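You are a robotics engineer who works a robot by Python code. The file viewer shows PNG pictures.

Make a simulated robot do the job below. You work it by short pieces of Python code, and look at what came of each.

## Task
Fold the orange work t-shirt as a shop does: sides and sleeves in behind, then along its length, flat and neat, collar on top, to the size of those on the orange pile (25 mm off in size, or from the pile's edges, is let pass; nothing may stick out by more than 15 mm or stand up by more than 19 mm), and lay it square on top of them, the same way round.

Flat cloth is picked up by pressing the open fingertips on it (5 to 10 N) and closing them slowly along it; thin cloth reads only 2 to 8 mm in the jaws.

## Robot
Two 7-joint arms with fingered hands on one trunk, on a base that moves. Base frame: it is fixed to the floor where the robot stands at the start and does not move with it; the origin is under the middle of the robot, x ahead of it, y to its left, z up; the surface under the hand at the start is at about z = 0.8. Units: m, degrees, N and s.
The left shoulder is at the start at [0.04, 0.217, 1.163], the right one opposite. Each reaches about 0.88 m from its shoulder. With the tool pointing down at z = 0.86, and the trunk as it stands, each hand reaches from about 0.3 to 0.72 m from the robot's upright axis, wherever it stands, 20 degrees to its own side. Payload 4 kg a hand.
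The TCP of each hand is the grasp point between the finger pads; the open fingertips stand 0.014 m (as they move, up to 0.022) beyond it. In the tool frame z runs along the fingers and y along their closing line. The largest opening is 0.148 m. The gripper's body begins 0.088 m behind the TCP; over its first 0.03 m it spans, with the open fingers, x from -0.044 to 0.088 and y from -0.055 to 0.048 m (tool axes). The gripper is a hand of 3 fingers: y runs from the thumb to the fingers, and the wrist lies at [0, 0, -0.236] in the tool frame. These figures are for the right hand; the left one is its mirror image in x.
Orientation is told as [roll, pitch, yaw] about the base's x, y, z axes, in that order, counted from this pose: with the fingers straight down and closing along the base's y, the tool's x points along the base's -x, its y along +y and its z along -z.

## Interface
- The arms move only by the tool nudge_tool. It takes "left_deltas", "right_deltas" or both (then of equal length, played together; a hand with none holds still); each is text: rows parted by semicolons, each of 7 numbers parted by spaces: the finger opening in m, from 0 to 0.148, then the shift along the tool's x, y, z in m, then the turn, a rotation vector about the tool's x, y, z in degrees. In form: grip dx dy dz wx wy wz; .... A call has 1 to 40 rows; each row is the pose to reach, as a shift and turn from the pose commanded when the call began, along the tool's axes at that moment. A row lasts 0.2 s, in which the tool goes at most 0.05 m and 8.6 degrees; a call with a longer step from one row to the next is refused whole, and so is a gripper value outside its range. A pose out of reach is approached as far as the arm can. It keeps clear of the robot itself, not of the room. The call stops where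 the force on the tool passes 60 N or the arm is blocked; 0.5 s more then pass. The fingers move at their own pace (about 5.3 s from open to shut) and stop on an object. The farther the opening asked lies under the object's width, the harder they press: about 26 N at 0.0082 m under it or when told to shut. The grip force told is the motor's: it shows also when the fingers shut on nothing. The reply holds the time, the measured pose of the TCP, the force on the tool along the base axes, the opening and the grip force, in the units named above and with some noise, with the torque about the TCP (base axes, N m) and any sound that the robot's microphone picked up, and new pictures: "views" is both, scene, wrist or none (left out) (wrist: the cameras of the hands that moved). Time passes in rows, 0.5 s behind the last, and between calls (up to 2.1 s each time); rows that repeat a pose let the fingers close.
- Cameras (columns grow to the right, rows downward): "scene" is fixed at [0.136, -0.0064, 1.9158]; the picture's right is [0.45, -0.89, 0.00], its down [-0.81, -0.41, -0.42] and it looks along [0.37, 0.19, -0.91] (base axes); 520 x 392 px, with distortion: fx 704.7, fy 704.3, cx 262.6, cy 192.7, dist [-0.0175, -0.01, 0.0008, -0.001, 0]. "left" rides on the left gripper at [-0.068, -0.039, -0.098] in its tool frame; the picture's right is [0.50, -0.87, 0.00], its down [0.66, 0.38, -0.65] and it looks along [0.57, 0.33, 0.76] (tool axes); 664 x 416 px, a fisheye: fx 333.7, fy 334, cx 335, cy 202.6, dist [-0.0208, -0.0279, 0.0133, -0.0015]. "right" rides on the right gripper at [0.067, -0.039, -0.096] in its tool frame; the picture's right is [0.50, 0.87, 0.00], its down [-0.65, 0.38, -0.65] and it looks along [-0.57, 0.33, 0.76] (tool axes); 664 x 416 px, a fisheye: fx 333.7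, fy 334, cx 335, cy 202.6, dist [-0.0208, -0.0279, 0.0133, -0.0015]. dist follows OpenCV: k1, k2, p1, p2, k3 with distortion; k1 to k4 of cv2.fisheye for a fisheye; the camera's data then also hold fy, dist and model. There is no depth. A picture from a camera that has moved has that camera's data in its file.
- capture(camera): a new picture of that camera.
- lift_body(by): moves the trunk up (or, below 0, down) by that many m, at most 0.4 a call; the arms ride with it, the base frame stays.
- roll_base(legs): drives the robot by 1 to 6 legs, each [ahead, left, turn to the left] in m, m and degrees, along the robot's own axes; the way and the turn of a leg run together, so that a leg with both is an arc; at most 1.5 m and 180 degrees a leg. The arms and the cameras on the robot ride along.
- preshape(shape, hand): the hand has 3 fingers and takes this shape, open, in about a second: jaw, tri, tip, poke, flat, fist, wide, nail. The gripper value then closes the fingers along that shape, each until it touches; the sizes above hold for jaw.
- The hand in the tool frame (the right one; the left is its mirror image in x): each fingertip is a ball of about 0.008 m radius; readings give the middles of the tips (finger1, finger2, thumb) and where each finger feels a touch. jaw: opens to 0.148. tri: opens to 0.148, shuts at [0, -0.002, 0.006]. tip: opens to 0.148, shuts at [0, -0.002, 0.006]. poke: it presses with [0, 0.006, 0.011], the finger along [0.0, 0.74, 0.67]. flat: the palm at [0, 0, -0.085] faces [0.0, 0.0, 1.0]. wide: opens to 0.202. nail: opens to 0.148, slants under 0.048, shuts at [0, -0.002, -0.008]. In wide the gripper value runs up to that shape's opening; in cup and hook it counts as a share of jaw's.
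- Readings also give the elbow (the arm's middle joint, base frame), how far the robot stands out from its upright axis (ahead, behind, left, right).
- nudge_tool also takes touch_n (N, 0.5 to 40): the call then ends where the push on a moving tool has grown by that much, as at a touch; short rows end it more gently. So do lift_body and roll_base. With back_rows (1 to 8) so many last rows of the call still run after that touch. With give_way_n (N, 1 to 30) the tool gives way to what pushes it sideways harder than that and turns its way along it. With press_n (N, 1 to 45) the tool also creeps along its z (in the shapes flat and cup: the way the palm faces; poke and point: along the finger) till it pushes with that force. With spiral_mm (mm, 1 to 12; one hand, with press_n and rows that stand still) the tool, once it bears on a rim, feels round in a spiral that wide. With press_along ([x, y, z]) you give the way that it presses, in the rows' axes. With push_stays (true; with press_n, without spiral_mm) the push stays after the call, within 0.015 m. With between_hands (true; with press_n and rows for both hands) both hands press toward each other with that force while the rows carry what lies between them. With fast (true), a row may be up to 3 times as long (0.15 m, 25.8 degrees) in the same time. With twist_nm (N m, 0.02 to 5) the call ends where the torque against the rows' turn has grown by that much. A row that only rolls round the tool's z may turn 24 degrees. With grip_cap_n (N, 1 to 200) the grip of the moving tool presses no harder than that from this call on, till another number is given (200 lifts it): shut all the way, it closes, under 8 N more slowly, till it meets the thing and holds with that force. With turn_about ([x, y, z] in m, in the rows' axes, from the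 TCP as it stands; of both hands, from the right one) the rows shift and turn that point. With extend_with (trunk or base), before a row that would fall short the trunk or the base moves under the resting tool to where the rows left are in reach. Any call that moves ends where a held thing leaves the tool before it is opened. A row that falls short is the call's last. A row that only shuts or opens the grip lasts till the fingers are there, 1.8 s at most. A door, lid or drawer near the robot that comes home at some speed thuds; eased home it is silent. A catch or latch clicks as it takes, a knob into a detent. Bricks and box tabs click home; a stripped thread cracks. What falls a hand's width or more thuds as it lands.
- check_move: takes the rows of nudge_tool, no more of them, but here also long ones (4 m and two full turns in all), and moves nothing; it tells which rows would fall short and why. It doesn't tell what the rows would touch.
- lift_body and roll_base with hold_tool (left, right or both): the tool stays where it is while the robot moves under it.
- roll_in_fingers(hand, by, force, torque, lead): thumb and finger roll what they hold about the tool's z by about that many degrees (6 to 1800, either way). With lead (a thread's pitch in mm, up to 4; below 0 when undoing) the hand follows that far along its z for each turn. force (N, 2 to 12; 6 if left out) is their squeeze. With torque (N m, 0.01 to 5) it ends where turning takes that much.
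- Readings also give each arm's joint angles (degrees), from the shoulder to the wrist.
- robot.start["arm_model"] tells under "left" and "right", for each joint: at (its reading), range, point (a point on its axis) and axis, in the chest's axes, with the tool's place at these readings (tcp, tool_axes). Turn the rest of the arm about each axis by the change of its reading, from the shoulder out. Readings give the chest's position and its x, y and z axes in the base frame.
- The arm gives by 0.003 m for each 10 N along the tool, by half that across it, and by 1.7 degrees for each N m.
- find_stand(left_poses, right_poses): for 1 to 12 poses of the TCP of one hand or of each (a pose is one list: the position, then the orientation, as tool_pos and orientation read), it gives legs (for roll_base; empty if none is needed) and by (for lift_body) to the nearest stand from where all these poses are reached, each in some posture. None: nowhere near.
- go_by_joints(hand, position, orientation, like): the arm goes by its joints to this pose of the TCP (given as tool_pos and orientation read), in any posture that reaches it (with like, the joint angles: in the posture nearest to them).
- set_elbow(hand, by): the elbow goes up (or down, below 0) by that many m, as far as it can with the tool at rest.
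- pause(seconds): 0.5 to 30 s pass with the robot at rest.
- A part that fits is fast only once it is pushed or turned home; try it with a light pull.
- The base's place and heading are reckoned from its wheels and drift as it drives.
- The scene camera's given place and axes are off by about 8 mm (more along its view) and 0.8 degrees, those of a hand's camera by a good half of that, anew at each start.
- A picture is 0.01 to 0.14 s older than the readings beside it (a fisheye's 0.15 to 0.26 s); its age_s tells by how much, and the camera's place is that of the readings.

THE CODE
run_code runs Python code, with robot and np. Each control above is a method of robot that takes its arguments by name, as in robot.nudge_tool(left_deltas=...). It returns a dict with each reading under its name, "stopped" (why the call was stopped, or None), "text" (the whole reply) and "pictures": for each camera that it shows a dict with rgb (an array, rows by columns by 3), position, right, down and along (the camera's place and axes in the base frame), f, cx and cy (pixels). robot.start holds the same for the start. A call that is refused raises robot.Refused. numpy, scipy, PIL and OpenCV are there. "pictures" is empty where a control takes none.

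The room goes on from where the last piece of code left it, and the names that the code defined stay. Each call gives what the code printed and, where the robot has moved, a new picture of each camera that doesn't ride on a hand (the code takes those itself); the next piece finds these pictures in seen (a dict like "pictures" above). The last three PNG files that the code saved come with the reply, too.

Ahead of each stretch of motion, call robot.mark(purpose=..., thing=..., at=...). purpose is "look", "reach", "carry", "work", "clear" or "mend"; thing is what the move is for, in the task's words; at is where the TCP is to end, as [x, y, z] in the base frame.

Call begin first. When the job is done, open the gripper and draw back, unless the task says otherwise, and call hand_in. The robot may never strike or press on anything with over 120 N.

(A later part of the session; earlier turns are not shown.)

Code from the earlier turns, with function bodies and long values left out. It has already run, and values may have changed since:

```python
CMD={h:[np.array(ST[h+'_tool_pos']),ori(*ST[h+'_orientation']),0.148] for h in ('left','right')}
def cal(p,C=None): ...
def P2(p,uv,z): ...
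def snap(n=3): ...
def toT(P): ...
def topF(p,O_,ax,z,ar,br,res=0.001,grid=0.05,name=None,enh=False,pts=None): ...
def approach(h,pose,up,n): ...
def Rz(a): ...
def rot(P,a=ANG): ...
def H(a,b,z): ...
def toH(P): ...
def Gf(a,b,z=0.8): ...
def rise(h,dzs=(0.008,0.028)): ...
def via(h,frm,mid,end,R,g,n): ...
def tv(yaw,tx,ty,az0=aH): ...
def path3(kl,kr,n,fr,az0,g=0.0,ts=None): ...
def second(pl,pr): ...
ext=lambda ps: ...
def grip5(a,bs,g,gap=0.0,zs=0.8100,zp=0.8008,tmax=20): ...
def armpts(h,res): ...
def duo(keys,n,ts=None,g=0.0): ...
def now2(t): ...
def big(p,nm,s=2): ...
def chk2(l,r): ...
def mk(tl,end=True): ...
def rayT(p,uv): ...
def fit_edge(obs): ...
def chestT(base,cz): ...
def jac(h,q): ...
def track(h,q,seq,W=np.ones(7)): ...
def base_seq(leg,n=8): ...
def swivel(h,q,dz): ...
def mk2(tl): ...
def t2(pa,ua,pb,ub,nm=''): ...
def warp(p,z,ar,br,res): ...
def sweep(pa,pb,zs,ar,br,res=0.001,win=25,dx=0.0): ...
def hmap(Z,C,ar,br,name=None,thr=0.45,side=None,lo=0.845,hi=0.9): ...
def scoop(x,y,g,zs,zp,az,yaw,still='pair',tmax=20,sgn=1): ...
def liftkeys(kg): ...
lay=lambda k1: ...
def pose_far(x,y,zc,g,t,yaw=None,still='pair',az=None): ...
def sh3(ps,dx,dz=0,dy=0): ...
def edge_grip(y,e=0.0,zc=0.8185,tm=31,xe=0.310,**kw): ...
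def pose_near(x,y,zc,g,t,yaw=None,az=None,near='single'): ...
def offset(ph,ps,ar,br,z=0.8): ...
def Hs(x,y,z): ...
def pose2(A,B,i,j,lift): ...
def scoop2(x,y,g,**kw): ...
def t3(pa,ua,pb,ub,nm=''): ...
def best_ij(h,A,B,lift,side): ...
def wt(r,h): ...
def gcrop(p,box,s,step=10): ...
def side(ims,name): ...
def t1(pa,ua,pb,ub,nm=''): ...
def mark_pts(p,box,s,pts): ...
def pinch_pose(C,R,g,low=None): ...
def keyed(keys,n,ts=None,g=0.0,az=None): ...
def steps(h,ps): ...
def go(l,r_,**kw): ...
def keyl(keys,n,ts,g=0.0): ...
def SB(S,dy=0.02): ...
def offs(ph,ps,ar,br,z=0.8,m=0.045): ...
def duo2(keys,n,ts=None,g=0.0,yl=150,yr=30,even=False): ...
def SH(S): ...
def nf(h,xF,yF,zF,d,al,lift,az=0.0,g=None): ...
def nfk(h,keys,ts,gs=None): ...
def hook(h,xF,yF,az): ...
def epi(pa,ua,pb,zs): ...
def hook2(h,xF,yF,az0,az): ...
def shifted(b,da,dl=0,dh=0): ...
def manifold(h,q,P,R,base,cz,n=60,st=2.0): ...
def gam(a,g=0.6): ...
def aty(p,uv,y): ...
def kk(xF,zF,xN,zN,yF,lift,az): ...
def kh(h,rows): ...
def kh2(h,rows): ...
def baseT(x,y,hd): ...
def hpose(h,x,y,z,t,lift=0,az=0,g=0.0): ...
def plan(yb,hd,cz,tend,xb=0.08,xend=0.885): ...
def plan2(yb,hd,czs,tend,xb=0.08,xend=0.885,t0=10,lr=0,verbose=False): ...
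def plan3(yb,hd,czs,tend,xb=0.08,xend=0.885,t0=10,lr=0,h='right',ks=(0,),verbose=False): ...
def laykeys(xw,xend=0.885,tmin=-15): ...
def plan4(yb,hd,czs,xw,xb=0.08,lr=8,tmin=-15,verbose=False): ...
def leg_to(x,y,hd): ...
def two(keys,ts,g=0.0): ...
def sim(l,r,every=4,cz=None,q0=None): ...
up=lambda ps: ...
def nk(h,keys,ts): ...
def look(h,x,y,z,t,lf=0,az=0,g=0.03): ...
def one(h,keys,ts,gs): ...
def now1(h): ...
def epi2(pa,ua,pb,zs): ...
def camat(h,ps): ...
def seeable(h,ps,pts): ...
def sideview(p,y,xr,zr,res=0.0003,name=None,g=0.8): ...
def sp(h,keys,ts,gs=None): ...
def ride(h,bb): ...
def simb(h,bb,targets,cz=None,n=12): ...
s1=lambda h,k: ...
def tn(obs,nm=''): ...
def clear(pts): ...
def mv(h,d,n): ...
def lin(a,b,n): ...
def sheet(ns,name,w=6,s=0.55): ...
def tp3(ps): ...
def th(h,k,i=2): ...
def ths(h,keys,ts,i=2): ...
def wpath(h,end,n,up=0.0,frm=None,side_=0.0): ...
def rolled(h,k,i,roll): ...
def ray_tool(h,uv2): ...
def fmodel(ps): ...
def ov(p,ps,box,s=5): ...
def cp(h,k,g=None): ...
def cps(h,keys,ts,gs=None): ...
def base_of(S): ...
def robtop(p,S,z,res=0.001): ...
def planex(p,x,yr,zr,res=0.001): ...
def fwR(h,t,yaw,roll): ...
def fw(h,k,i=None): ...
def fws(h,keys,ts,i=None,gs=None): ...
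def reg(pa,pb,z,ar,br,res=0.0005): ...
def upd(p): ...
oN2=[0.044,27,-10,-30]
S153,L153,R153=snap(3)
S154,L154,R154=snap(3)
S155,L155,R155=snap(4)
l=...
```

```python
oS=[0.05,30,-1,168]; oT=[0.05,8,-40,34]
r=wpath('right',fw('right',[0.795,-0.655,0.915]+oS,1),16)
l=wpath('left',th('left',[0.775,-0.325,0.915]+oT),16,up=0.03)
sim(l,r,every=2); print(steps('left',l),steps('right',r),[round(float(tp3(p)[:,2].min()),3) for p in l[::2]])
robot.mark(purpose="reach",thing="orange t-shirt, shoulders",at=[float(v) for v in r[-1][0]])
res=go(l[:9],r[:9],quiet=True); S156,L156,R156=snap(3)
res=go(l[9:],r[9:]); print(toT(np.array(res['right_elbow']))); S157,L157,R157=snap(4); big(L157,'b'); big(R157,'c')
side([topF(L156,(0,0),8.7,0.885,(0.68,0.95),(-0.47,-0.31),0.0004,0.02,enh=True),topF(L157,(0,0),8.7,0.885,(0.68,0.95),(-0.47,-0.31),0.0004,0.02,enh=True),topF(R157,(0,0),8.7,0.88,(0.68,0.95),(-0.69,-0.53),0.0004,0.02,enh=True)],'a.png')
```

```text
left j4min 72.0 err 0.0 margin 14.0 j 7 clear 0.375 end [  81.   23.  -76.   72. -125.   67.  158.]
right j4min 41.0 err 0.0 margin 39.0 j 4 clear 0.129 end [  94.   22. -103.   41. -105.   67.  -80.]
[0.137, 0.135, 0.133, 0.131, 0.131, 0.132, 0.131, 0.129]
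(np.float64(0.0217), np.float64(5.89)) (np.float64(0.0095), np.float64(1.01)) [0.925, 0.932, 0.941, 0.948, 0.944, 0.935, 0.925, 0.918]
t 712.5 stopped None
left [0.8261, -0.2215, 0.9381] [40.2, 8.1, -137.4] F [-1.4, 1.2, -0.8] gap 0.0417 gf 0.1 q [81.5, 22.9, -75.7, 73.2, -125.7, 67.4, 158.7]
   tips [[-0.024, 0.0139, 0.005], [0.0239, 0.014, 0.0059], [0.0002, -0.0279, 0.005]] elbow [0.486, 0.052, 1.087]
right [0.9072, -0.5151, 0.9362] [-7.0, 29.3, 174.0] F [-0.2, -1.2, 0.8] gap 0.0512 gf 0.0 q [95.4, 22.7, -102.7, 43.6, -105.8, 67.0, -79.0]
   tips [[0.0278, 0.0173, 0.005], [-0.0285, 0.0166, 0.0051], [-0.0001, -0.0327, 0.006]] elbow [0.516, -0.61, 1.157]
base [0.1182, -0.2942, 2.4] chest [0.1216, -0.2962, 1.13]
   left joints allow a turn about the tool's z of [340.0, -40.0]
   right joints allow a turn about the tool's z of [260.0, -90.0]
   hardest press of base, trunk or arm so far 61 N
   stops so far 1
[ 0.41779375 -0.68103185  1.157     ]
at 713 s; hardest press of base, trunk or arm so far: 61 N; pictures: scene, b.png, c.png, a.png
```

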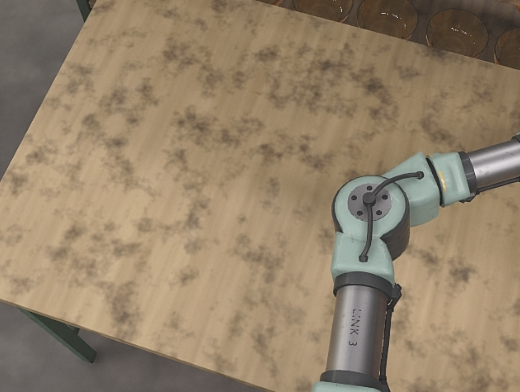

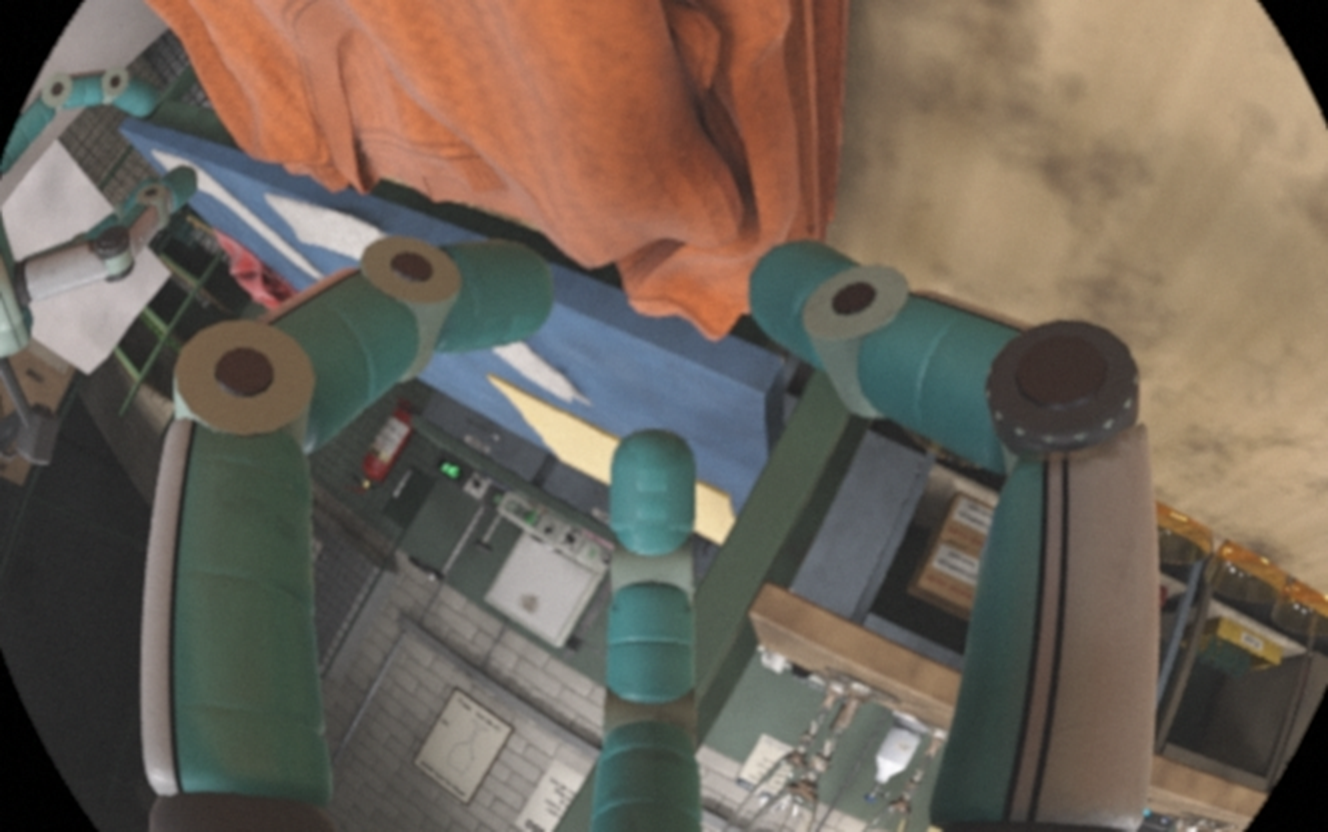

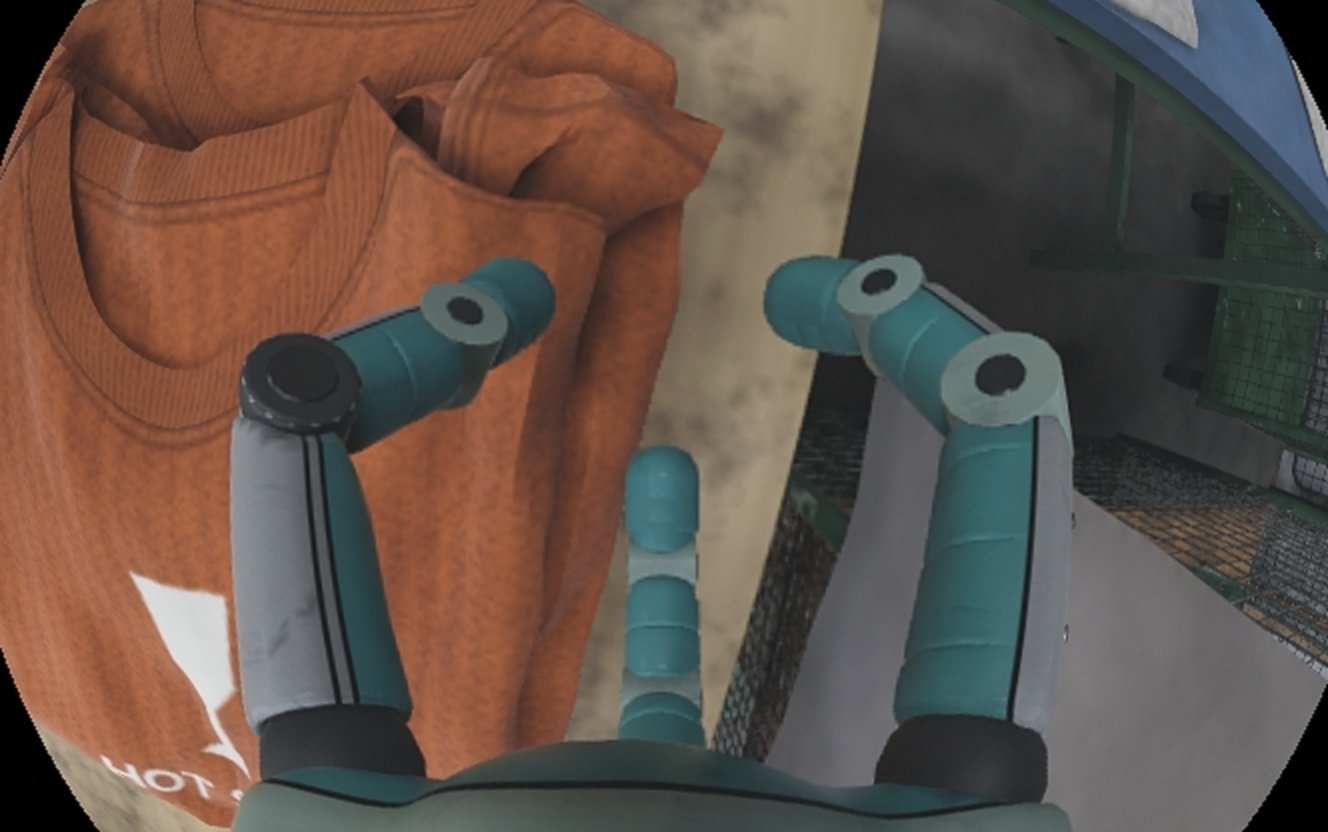

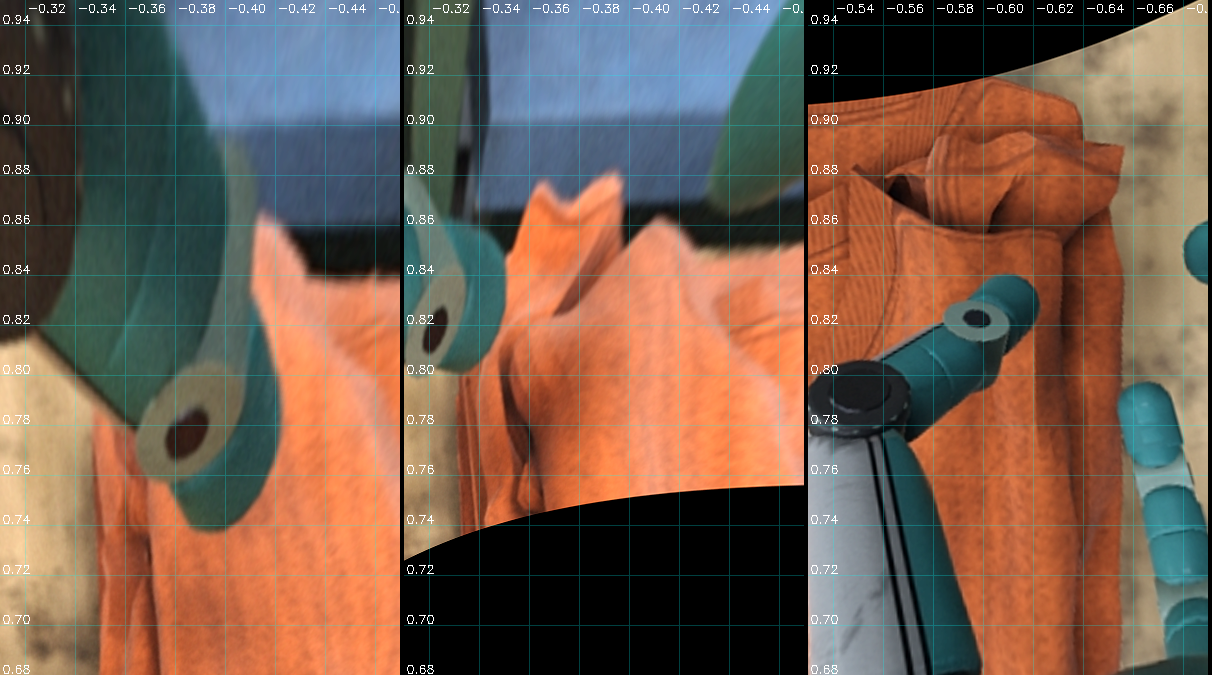

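```python
print(toT(cal(R156)['position']),toT(cal(R157)['position']),toT(cal(L156)['position']),toT(cal(L157)['position']))
ar,br=(0.72,0.92),(-0.68,-0.52)
Z,C=sweep(R156,R157,np.arange(0.84,0.915,0.001),ar,br,win=13)
im=hmap(Z,C,ar,br,None,thr=0.5,side=topF(R157,(0,0),8.7,0.88,ar,br,0.001,0.02),lo=0.84,hi=0.91)
ar,br=(0.72,0.92),(-0.48,-0.32)
Z,C=sweep(L156,L157,np.arange(0.84,0.915,0.001),ar,br,win=13)
im2=hmap(Z,C,ar,br,None,thr=0.5,side=topF(L157,(0,0),8.7,0.885,ar,br,0.001,0.02),lo=0.84,hi=0.91)
side([im2,im],'a.png'); side([gcrop(L157,(270,0,440,190),5)],'b.png')
print(epi2(L157,(738,248),L155,[0.875,0.885,0.895]),epi2(L157,(738,248),R155,[0.875,0.885,0.895])); side([gcrop(L155,(540,20,640,130),6),gcrop(R155,(100,60,220,220),5)],'c.png')
```

```text
[ 0.83179873 -0.58569723  1.09785976] [ 0.84070986 -0.62458377  1.06886397] [ 0.58167732 -0.34058902  1.00026874] [ 0.67876166 -0.30823324  0.97046743]
[([0.833, -0.359, 0.875], [1205.0, 147.0]), ([0.817, -0.354, 0.885], [1218.0, 143.0]), ([0.801, -0.348, 0.895], [1232.0, 138.0])] [([0.833, -0.359, 0.875], [228.0, 316.0]), ([0.817, -0.354, 0.885], [203.0, 350.0]), ([0.801, -0.348, 0.895], [178.0, 385.0])]
at 713 s; hardest press of base, trunk or arm so far: 61 N; pictures: a.png, b.png, c.png
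```

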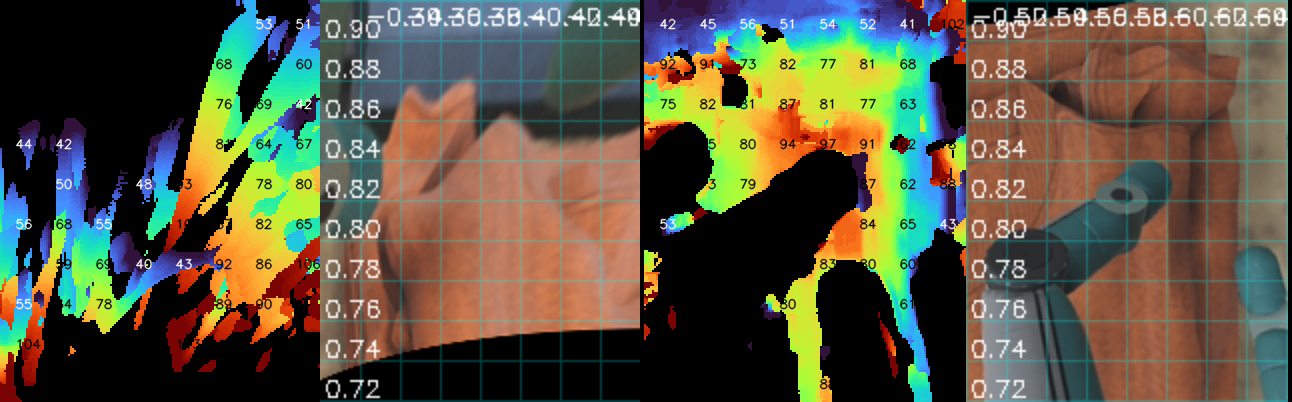

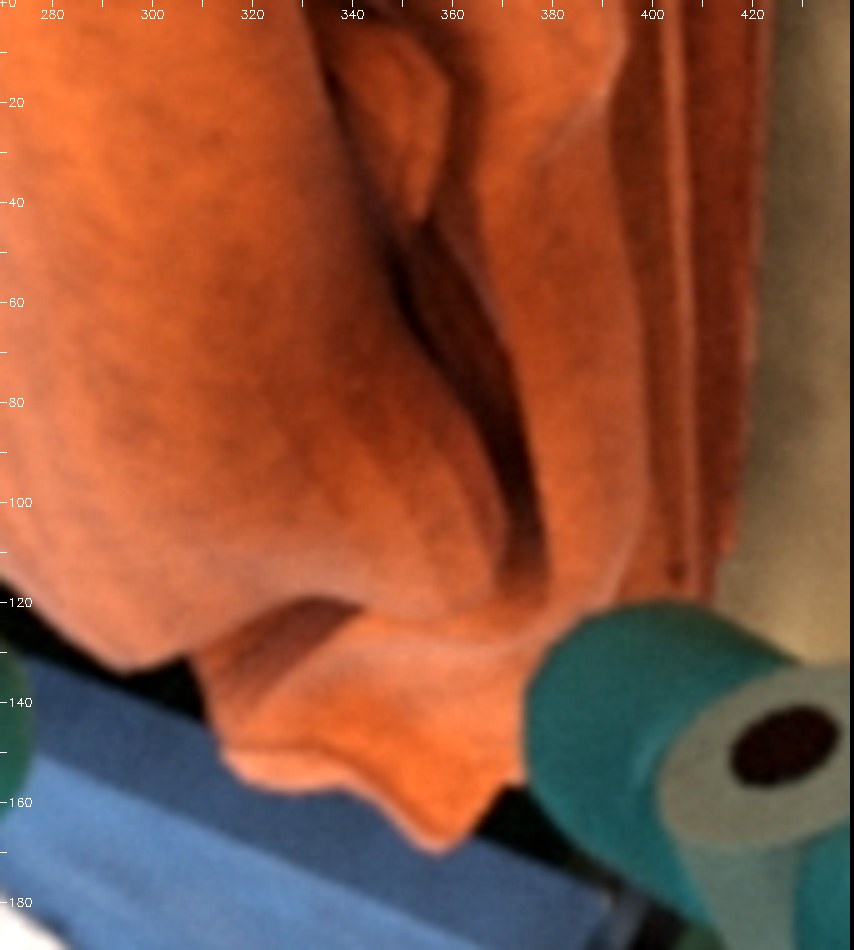

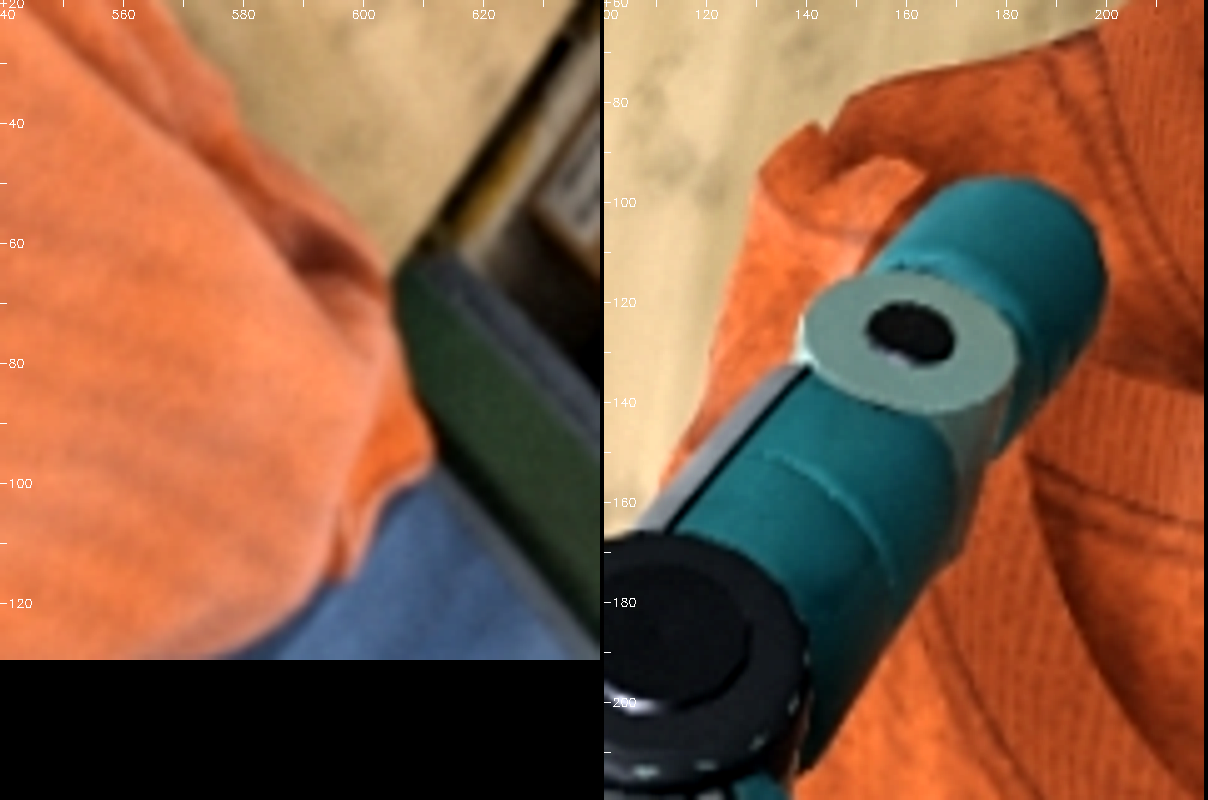

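```python
l=ths('left',[[0.775,-0.325,0.915]+oT,[0.785,-0.340,0.888]+oT,[0.792,-0.354,0.878]+oT,[0.797,-0.370,0.877]+oT],[0,4,7,11])
r=fws('right',[[0.795,-0.655,0.915]+oS,[0.808,-0.652,0.883]+oS,[0.812,-0.644,0.871]+oS,[0.813,-0.624,0.871]+oS],[0,4,7,11],1)
sim(l,r,every=2); print(tp3(l[-1]).round(3),tp3(r[-1]).round(3))
res=go(l,r); S158,L158,R158=snap(3); big(L158,'b'); big(R158,'c')
```

```text
left j4min 58.0 err 0.0 margin 14.0 j 7 clear 0.537 end [  79.   13.  -76.   58. -125.   62.  154.]
right j4min 27.0 err 0.0 margin 25.0 j 4 clear 0.134 end [  89.   14. -101.   29. -104.   64.  -83.]
[0.134, 0.145, 0.154, 0.161, 0.166, 0.171]
[[ 0.833 -0.386  0.908]
 [ 0.792 -0.413  0.901]
 [ 0.797 -0.37   0.877]] [[ 0.862 -0.637  0.899]
 [ 0.813 -0.624  0.871]
 [ 0.847 -0.582  0.89 ]]
t 715.9 stopped None
left [0.8552, -0.2618, 0.8996] [40.2, 8.1, -137.4] F [-1.4, 1.2, -1.1] gap 0.0417 gf 0.3 q [78.9, 13.6, -75.4, 59.3, -125.2, 62.6, 154.7]
   tips [[-0.024, 0.0139, 0.005], [0.0239, 0.014, 0.0059], [0.0002, -0.0279, 0.005]] elbow [0.5, -0.005, 1.068]
right [0.9207, -0.482, 0.8915] [-7.0, 29.2, 174.1] F [0.5, -2.4, 1.7] gap 0.0504 gf 0.0 q [90.1, 15.2, -101.6, 32.8, -104.5, 63.5, -81.0]
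   tips [[0.0278, 0.0173, 0.005], [-0.0284, 0.0163, 0.0065], [-0.0001, -0.0327, 0.006]] elbow [0.527, -0.563, 1.125]
base [0.1182, -0.2942, 2.4] chest [0.1218, -0.2962, 1.13]
   left joints allow a turn about the tool's z of [330.0, -40.0]
   right joints allow a turn about the tool's z of [260.0, -90.0]
   hardest press of base, trunk or arm so far 61 N
   stops so far 1
at 716 s; hardest press of base, trunk or arm so far: 61 N; pictures: scene, b.png, c.png
```

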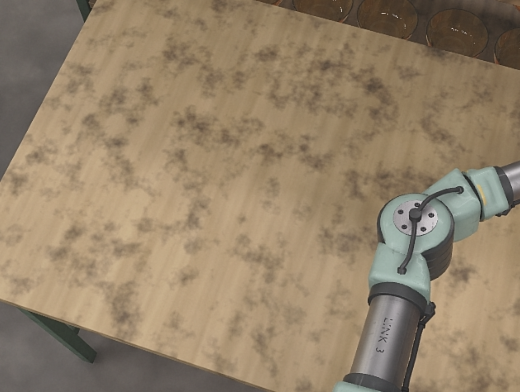

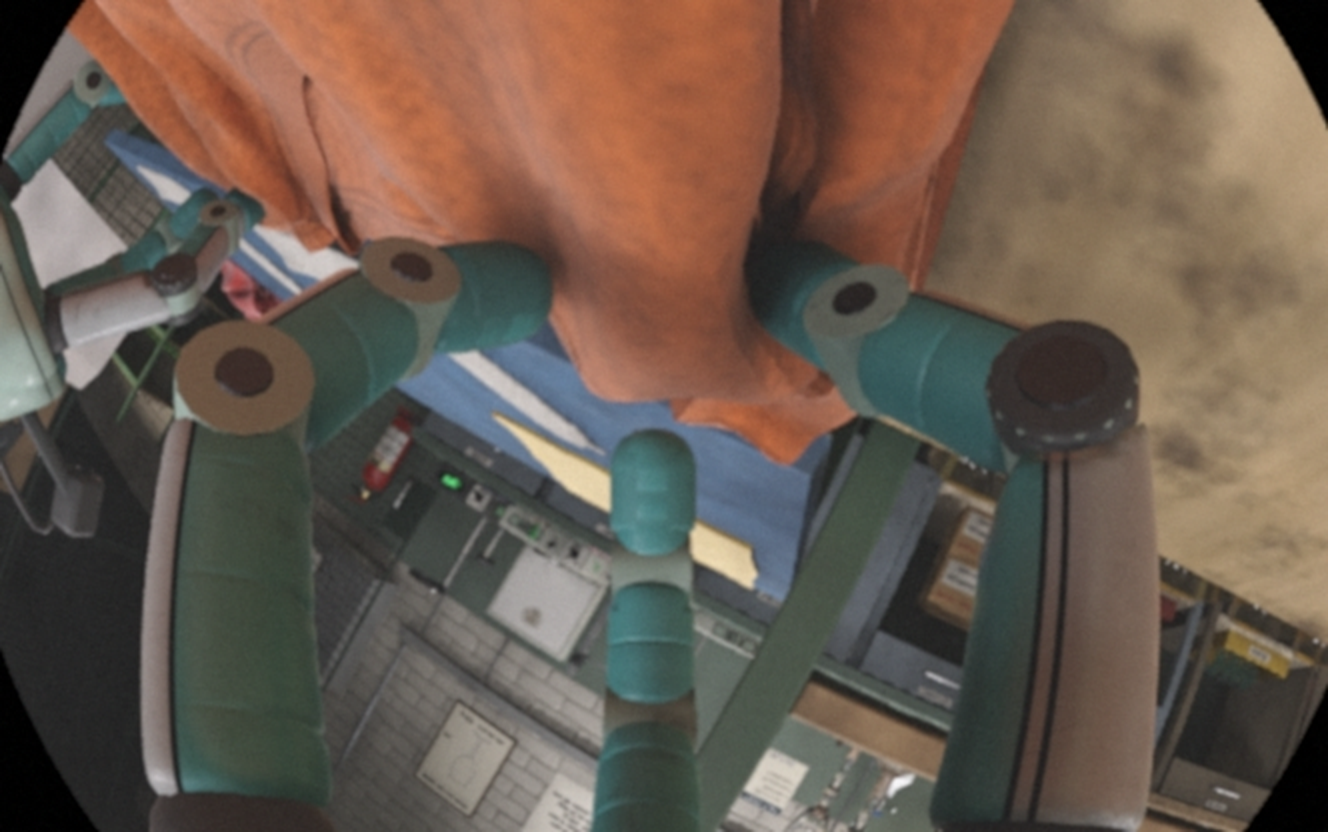

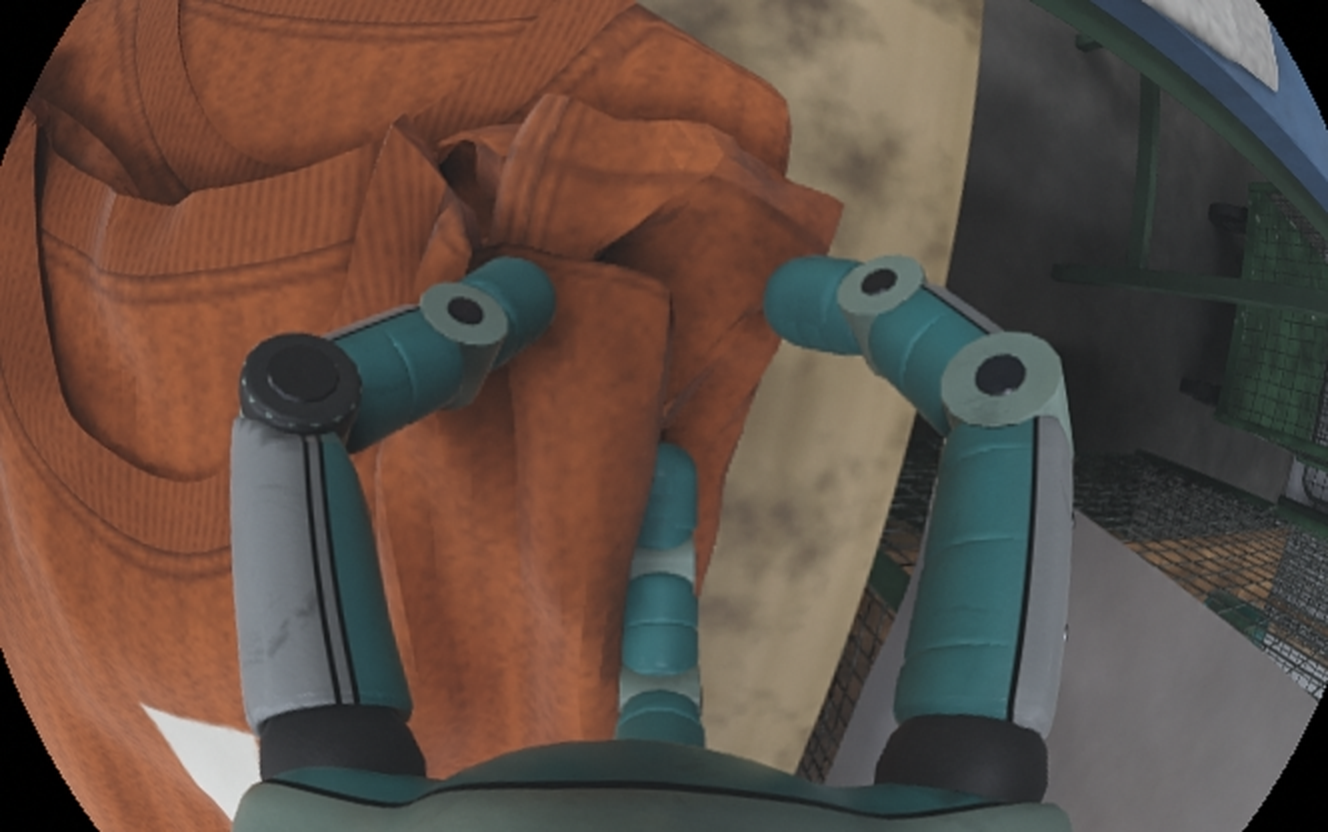

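```python
cl=list(tp3(CMD['left']).mean(0)); cr=list(tp3(CMD['right']).mean(0)); print(np.round(cl,3),np.round(cr,3))
cl2=[0.807,-0.386,0.896]; cr2=[0.834,-0.614,0.888]
l=cps('left',[cl+oT,cl2+oT],[0,10],0.0); r=fws('right',[cr+oS,cr2+oS],[0,10],gs=0.0)
robot.mark(purpose="work",thing="orange t-shirt, drawing the top half forward",at=[float(v) for v in fw('right',[0.895,-0.63,0.888]+oS)[0]])
res=go(l,r,grip_cap_n=8); S159,L159,R159=snap(3); big(L159,'b'); big(R159,'c')
```

```text
[ 0.807 -0.39   0.895] [ 0.841 -0.614  0.887]
t 721.2 stopped None
left [0.8545, -0.2579, 0.9003] [40.2, 8.1, -137.4] F [-1.1, 0.8, -0.3] gap 0.0 gf 8.2 q [78.8, 14.2, -75.3, 59.9, -125.2, 62.8, 154.7]
   tips [[-0.0094, 0.0072, 0.0072], [0.0083, 0.007, 0.0079], [-0.0004, -0.0079, 0.0069]] elbow [0.499, -0.002, 1.068]
right [0.9138, -0.4829, 0.8922] [-7.0, 29.3, 174.1] F [-0.1, -1.5, 0.6] gap 0.0 gf 7.9 q [90.9, 17.8, -102.5, 38.8, -106.1, 63.1, -76.7]
   tips [[0.0063, 0.005, 0.0076], [-0.0055, 0.0047, 0.0067], [0.0002, -0.0106, 0.0069]] elbow [0.524, -0.579, 1.13]
base [0.1182, -0.2942, 2.4] chest [0.1218, -0.2963, 1.13]
   left joints allow a turn about the tool's z of [330.0, -40.0]
   right joints allow a turn about the tool's z of [260.0, -90.0]
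   hardest press of base, trunk or arm so far 61 N
   stops so far 1
at 722 s; hardest press of base, trunk or arm so far: 61 N; pictures: scene, b.png, c.png
```

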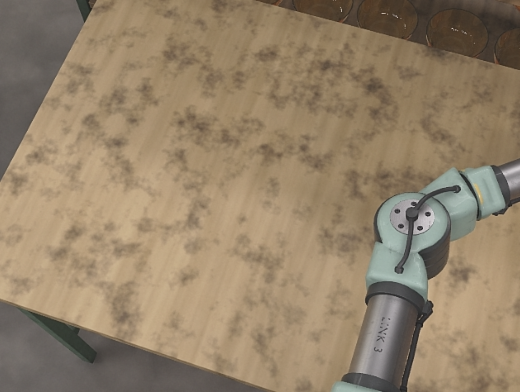

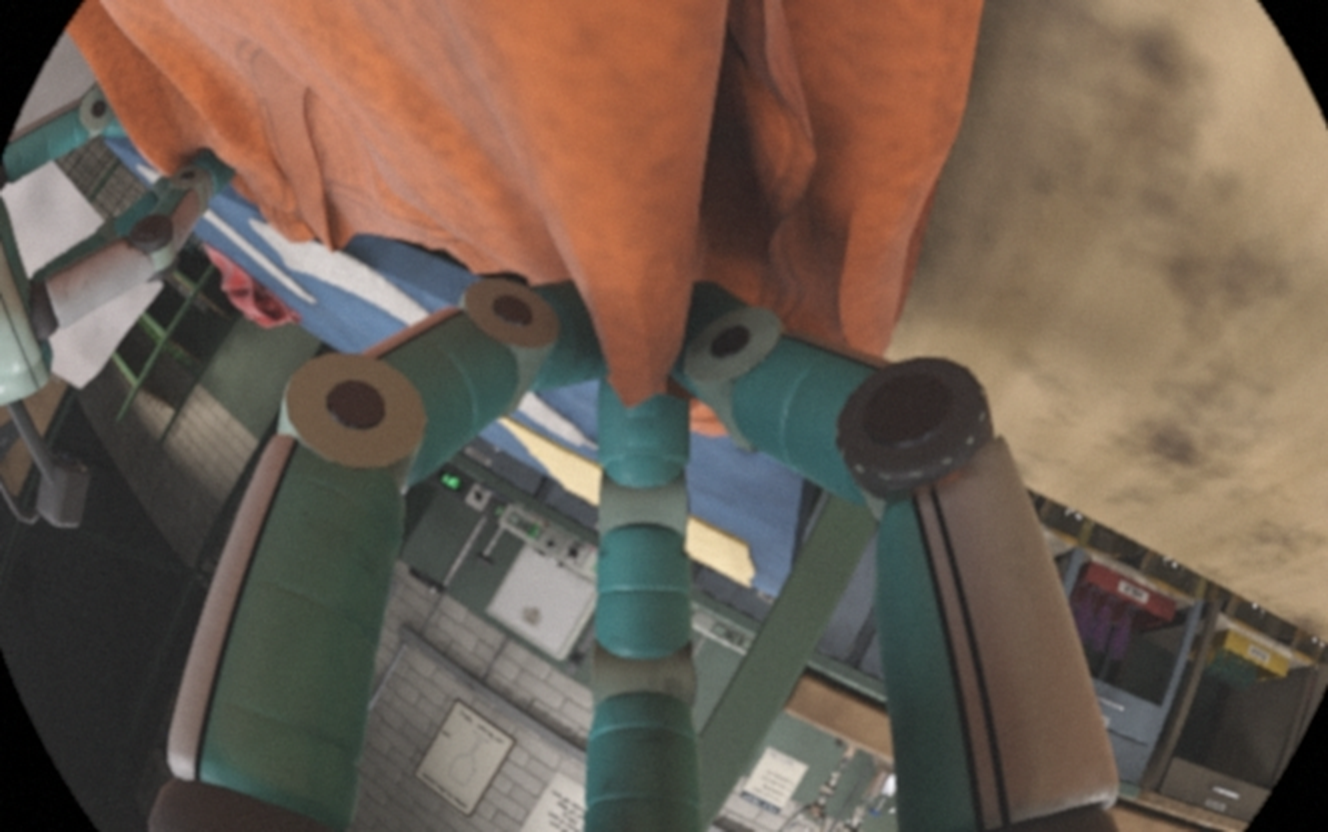

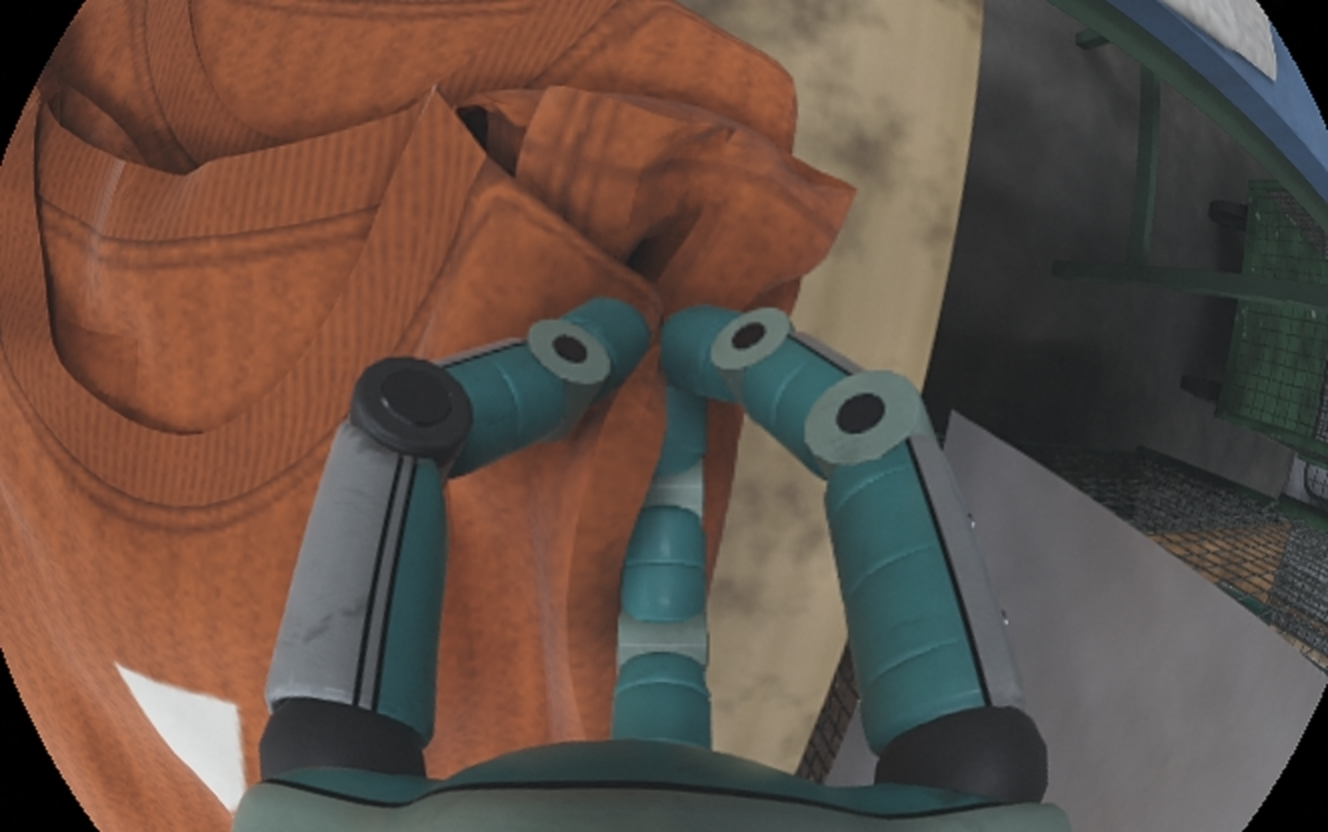

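```python
kL=[cl2+oT,[0.812,-0.383,0.922,0.05,8,-42,36],[0.842,-0.381,0.930,0.05,8,-46,39],[0.872,-0.381,0.915,0.05,8,-48,42]]
kR=[cr2+oS,[0.838,-0.620,0.916,0.05,36,-1,168],[0.865,-0.625,0.926,0.05,43,-2,168],[0.892,-0.627,0.912,0.05,47,-2,168]]
l=cps('left',kL,[0,5,12,19],0.0); r=fws('right',kR,[0,5,12,19],gs=0.0); sim(l,r,every=2)
res=go(l[:12],r[:12]); S160,L160,R160=snap(3); big(L160,'b'); big(R160,'c')
side([topF(p,(0,0),8.7,0.875,(0.76,0.97),(-0.69,-0.42),0.0004,0.02,enh=True) for p in (R159,R160)],'a.png')
```

```text
left j4min 41.0 err 0.0 margin 14.0 j 7 clear 0.541 end [  78.    8.  -69.   41. -122.   53.  150.]
right j4min 31.0 err 0.0 margin 29.0 j 4 clear 0.133 end [  87.   15.  -97.   31. -110.   44.  -71.]
[0.153, 0.143, 0.136, 0.133, 0.135, 0.138, 0.141, 0.146, 0.152, 0.161]
t 726.8 stopped None
left [0.8872, -0.2475, 0.9339] [46.0, 8.2, -132.2] F [-1.5, 0.7, -1.2] gap 0.0 gf 8.0 q [80.5, 13.5, -73.6, 55.4, -124.1, 57.7, 157.0]
   tips [[-0.0094, 0.0072, 0.0072], [0.0083, 0.007, 0.0079], [-0.0004, -0.0079, 0.0069]] elbow [0.501, -0.006, 1.079]
right [0.9448, -0.4894, 0.9303] [-11.2, 41.9, 170.6] F [-1.3, -2.0, 0.6] gap 0.0 gf 8.3 q [91.8, 22.1, -101.5, 47.0, -114.3, 50.4, -62.0]
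   tips [[0.0063, 0.005, 0.0076], [-0.0055, 0.0047, 0.0067], [0.0002, -0.0106, 0.0069]] elbow [0.518, -0.606, 1.135]
base [0.1182, -0.2942, 2.4] chest [0.1218, -0.2965, 1.1293]
   left joints allow a turn about the tool's z of [330.0, -40.0]
   right joints allow a turn about the tool's z of [260.0, -110.0]
   hardest press of base, trunk or arm so far 61 N
   stops so far 1
at 727 s; hardest press of base, trunk or arm so far: 61 N; pictures: scene, b.png, c.png, a.png
```

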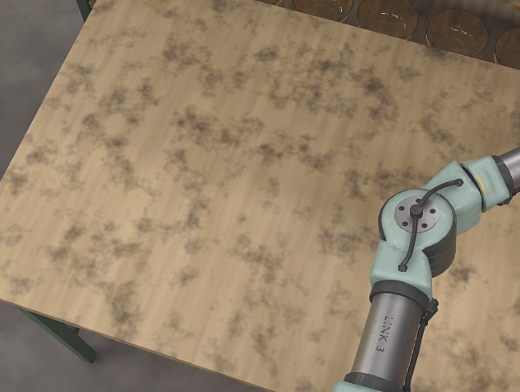

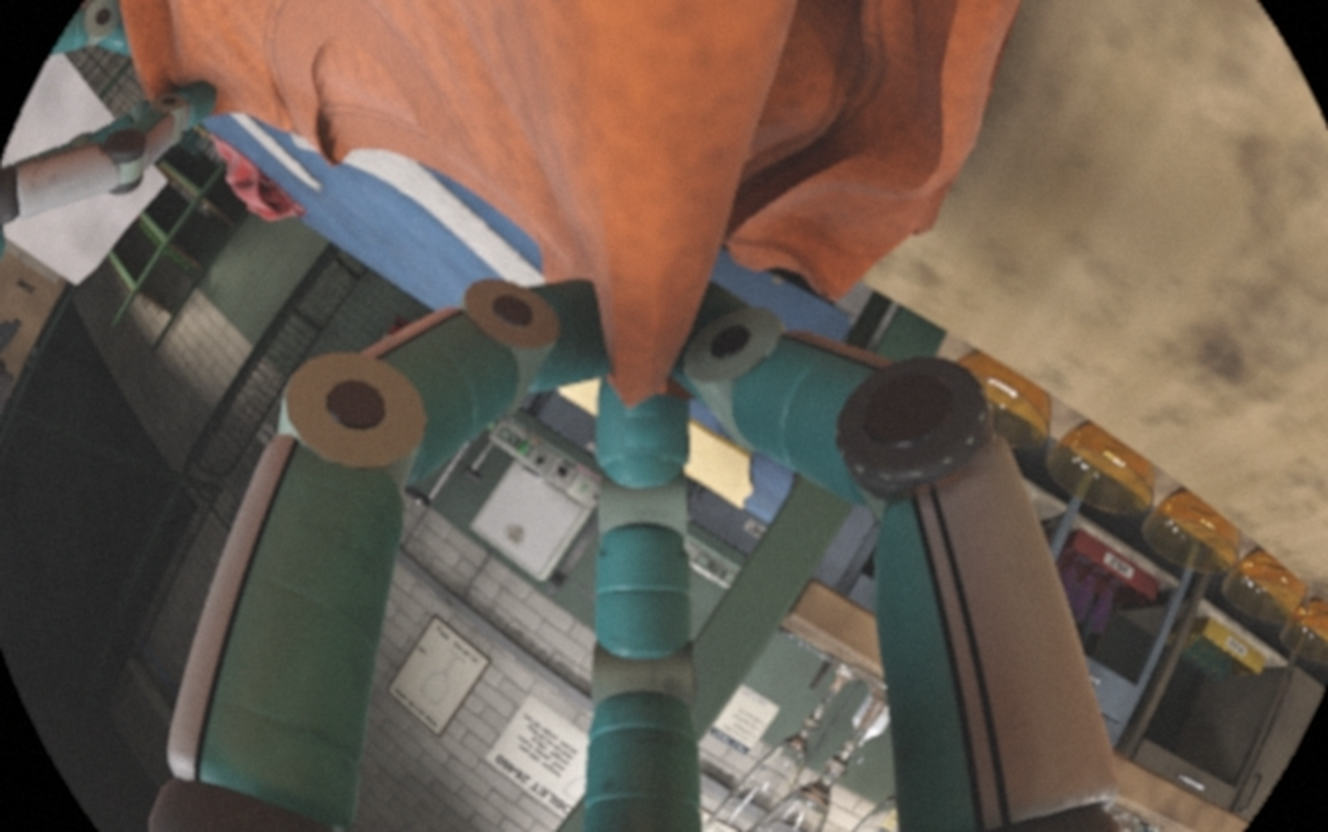

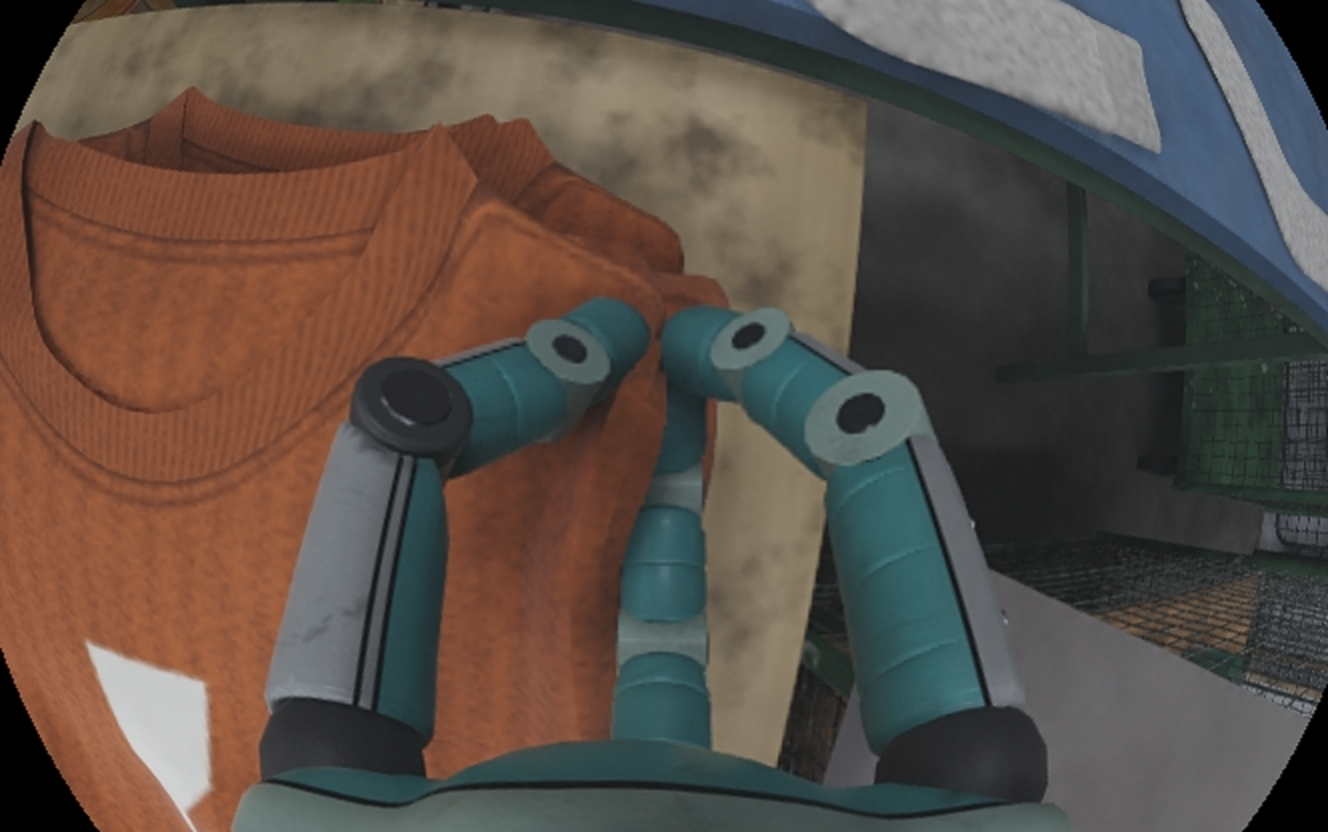

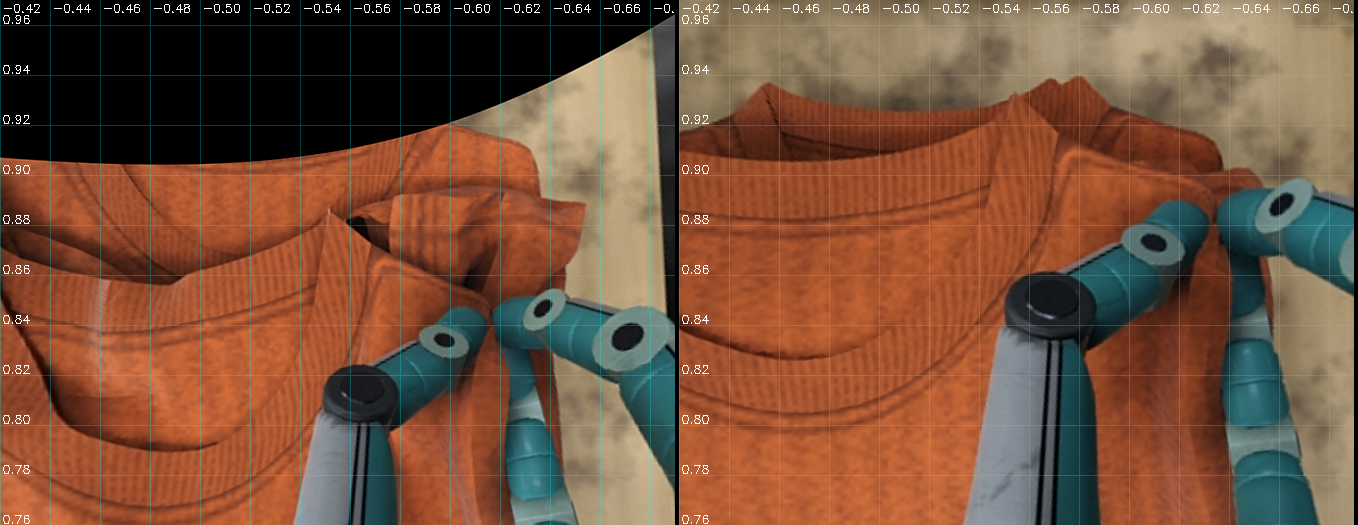

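```python
print(toT(tn([(L157,(716,339)),(L158,(788,465))],'hem tip L before')))
for z in (0.875,0.885,0.89): print(z,toT(P2(L157,(716,339),z)).round(3),toT(P2(L158,(788,465),z)).round(3),toT(P2(L160,(838,299),z)).round(3))
for z in (0.865,0.875): print(z,toT(P2(R157,(724,130),z)).round(3),toT(P2(R159,(857,188),z)).round(3),toT(P2(R160,(718,282),z)).round(3))
print(toT(P2(R157,(675,65),0.845)).round(3),toT(P2(R159,(793,85),0.845)).round(3),toT(P2(R160,(683,242),0.845)).round(3))
side([gcrop(L160,(330,0,530,200),5)],'a.png')
```

```text
hem tip L before [ 0.892 -0.367  0.877] 1.0
[ 0.89217915 -0.36729986  0.87674834]
0.875 [ 0.898 -0.369  0.875] [ 0.896 -0.367  0.875] [ 0.893 -0.363  0.875]
0.885 [ 0.875 -0.363  0.885] [ 0.862 -0.365  0.885] [ 0.873 -0.362  0.885]
0.89 [ 0.863 -0.36   0.89 ] [ 0.845 -0.363  0.89 ] [ 0.863 -0.361  0.89 ]
0.865 [ 0.895 -0.659  0.865] [ 0.891 -0.658  0.865] [ 0.905 -0.651  0.865]
0.875 [ 0.893 -0.657  0.875] [ 0.889 -0.654  0.875] [ 0.902 -0.649  0.875]
[ 0.919 -0.64   0.845] [ 0.92  -0.64   0.845] [ 0.921 -0.641  0.845]
at 727 s; hardest press of base, trunk or arm so far: 61 N; pictures: a.png
```

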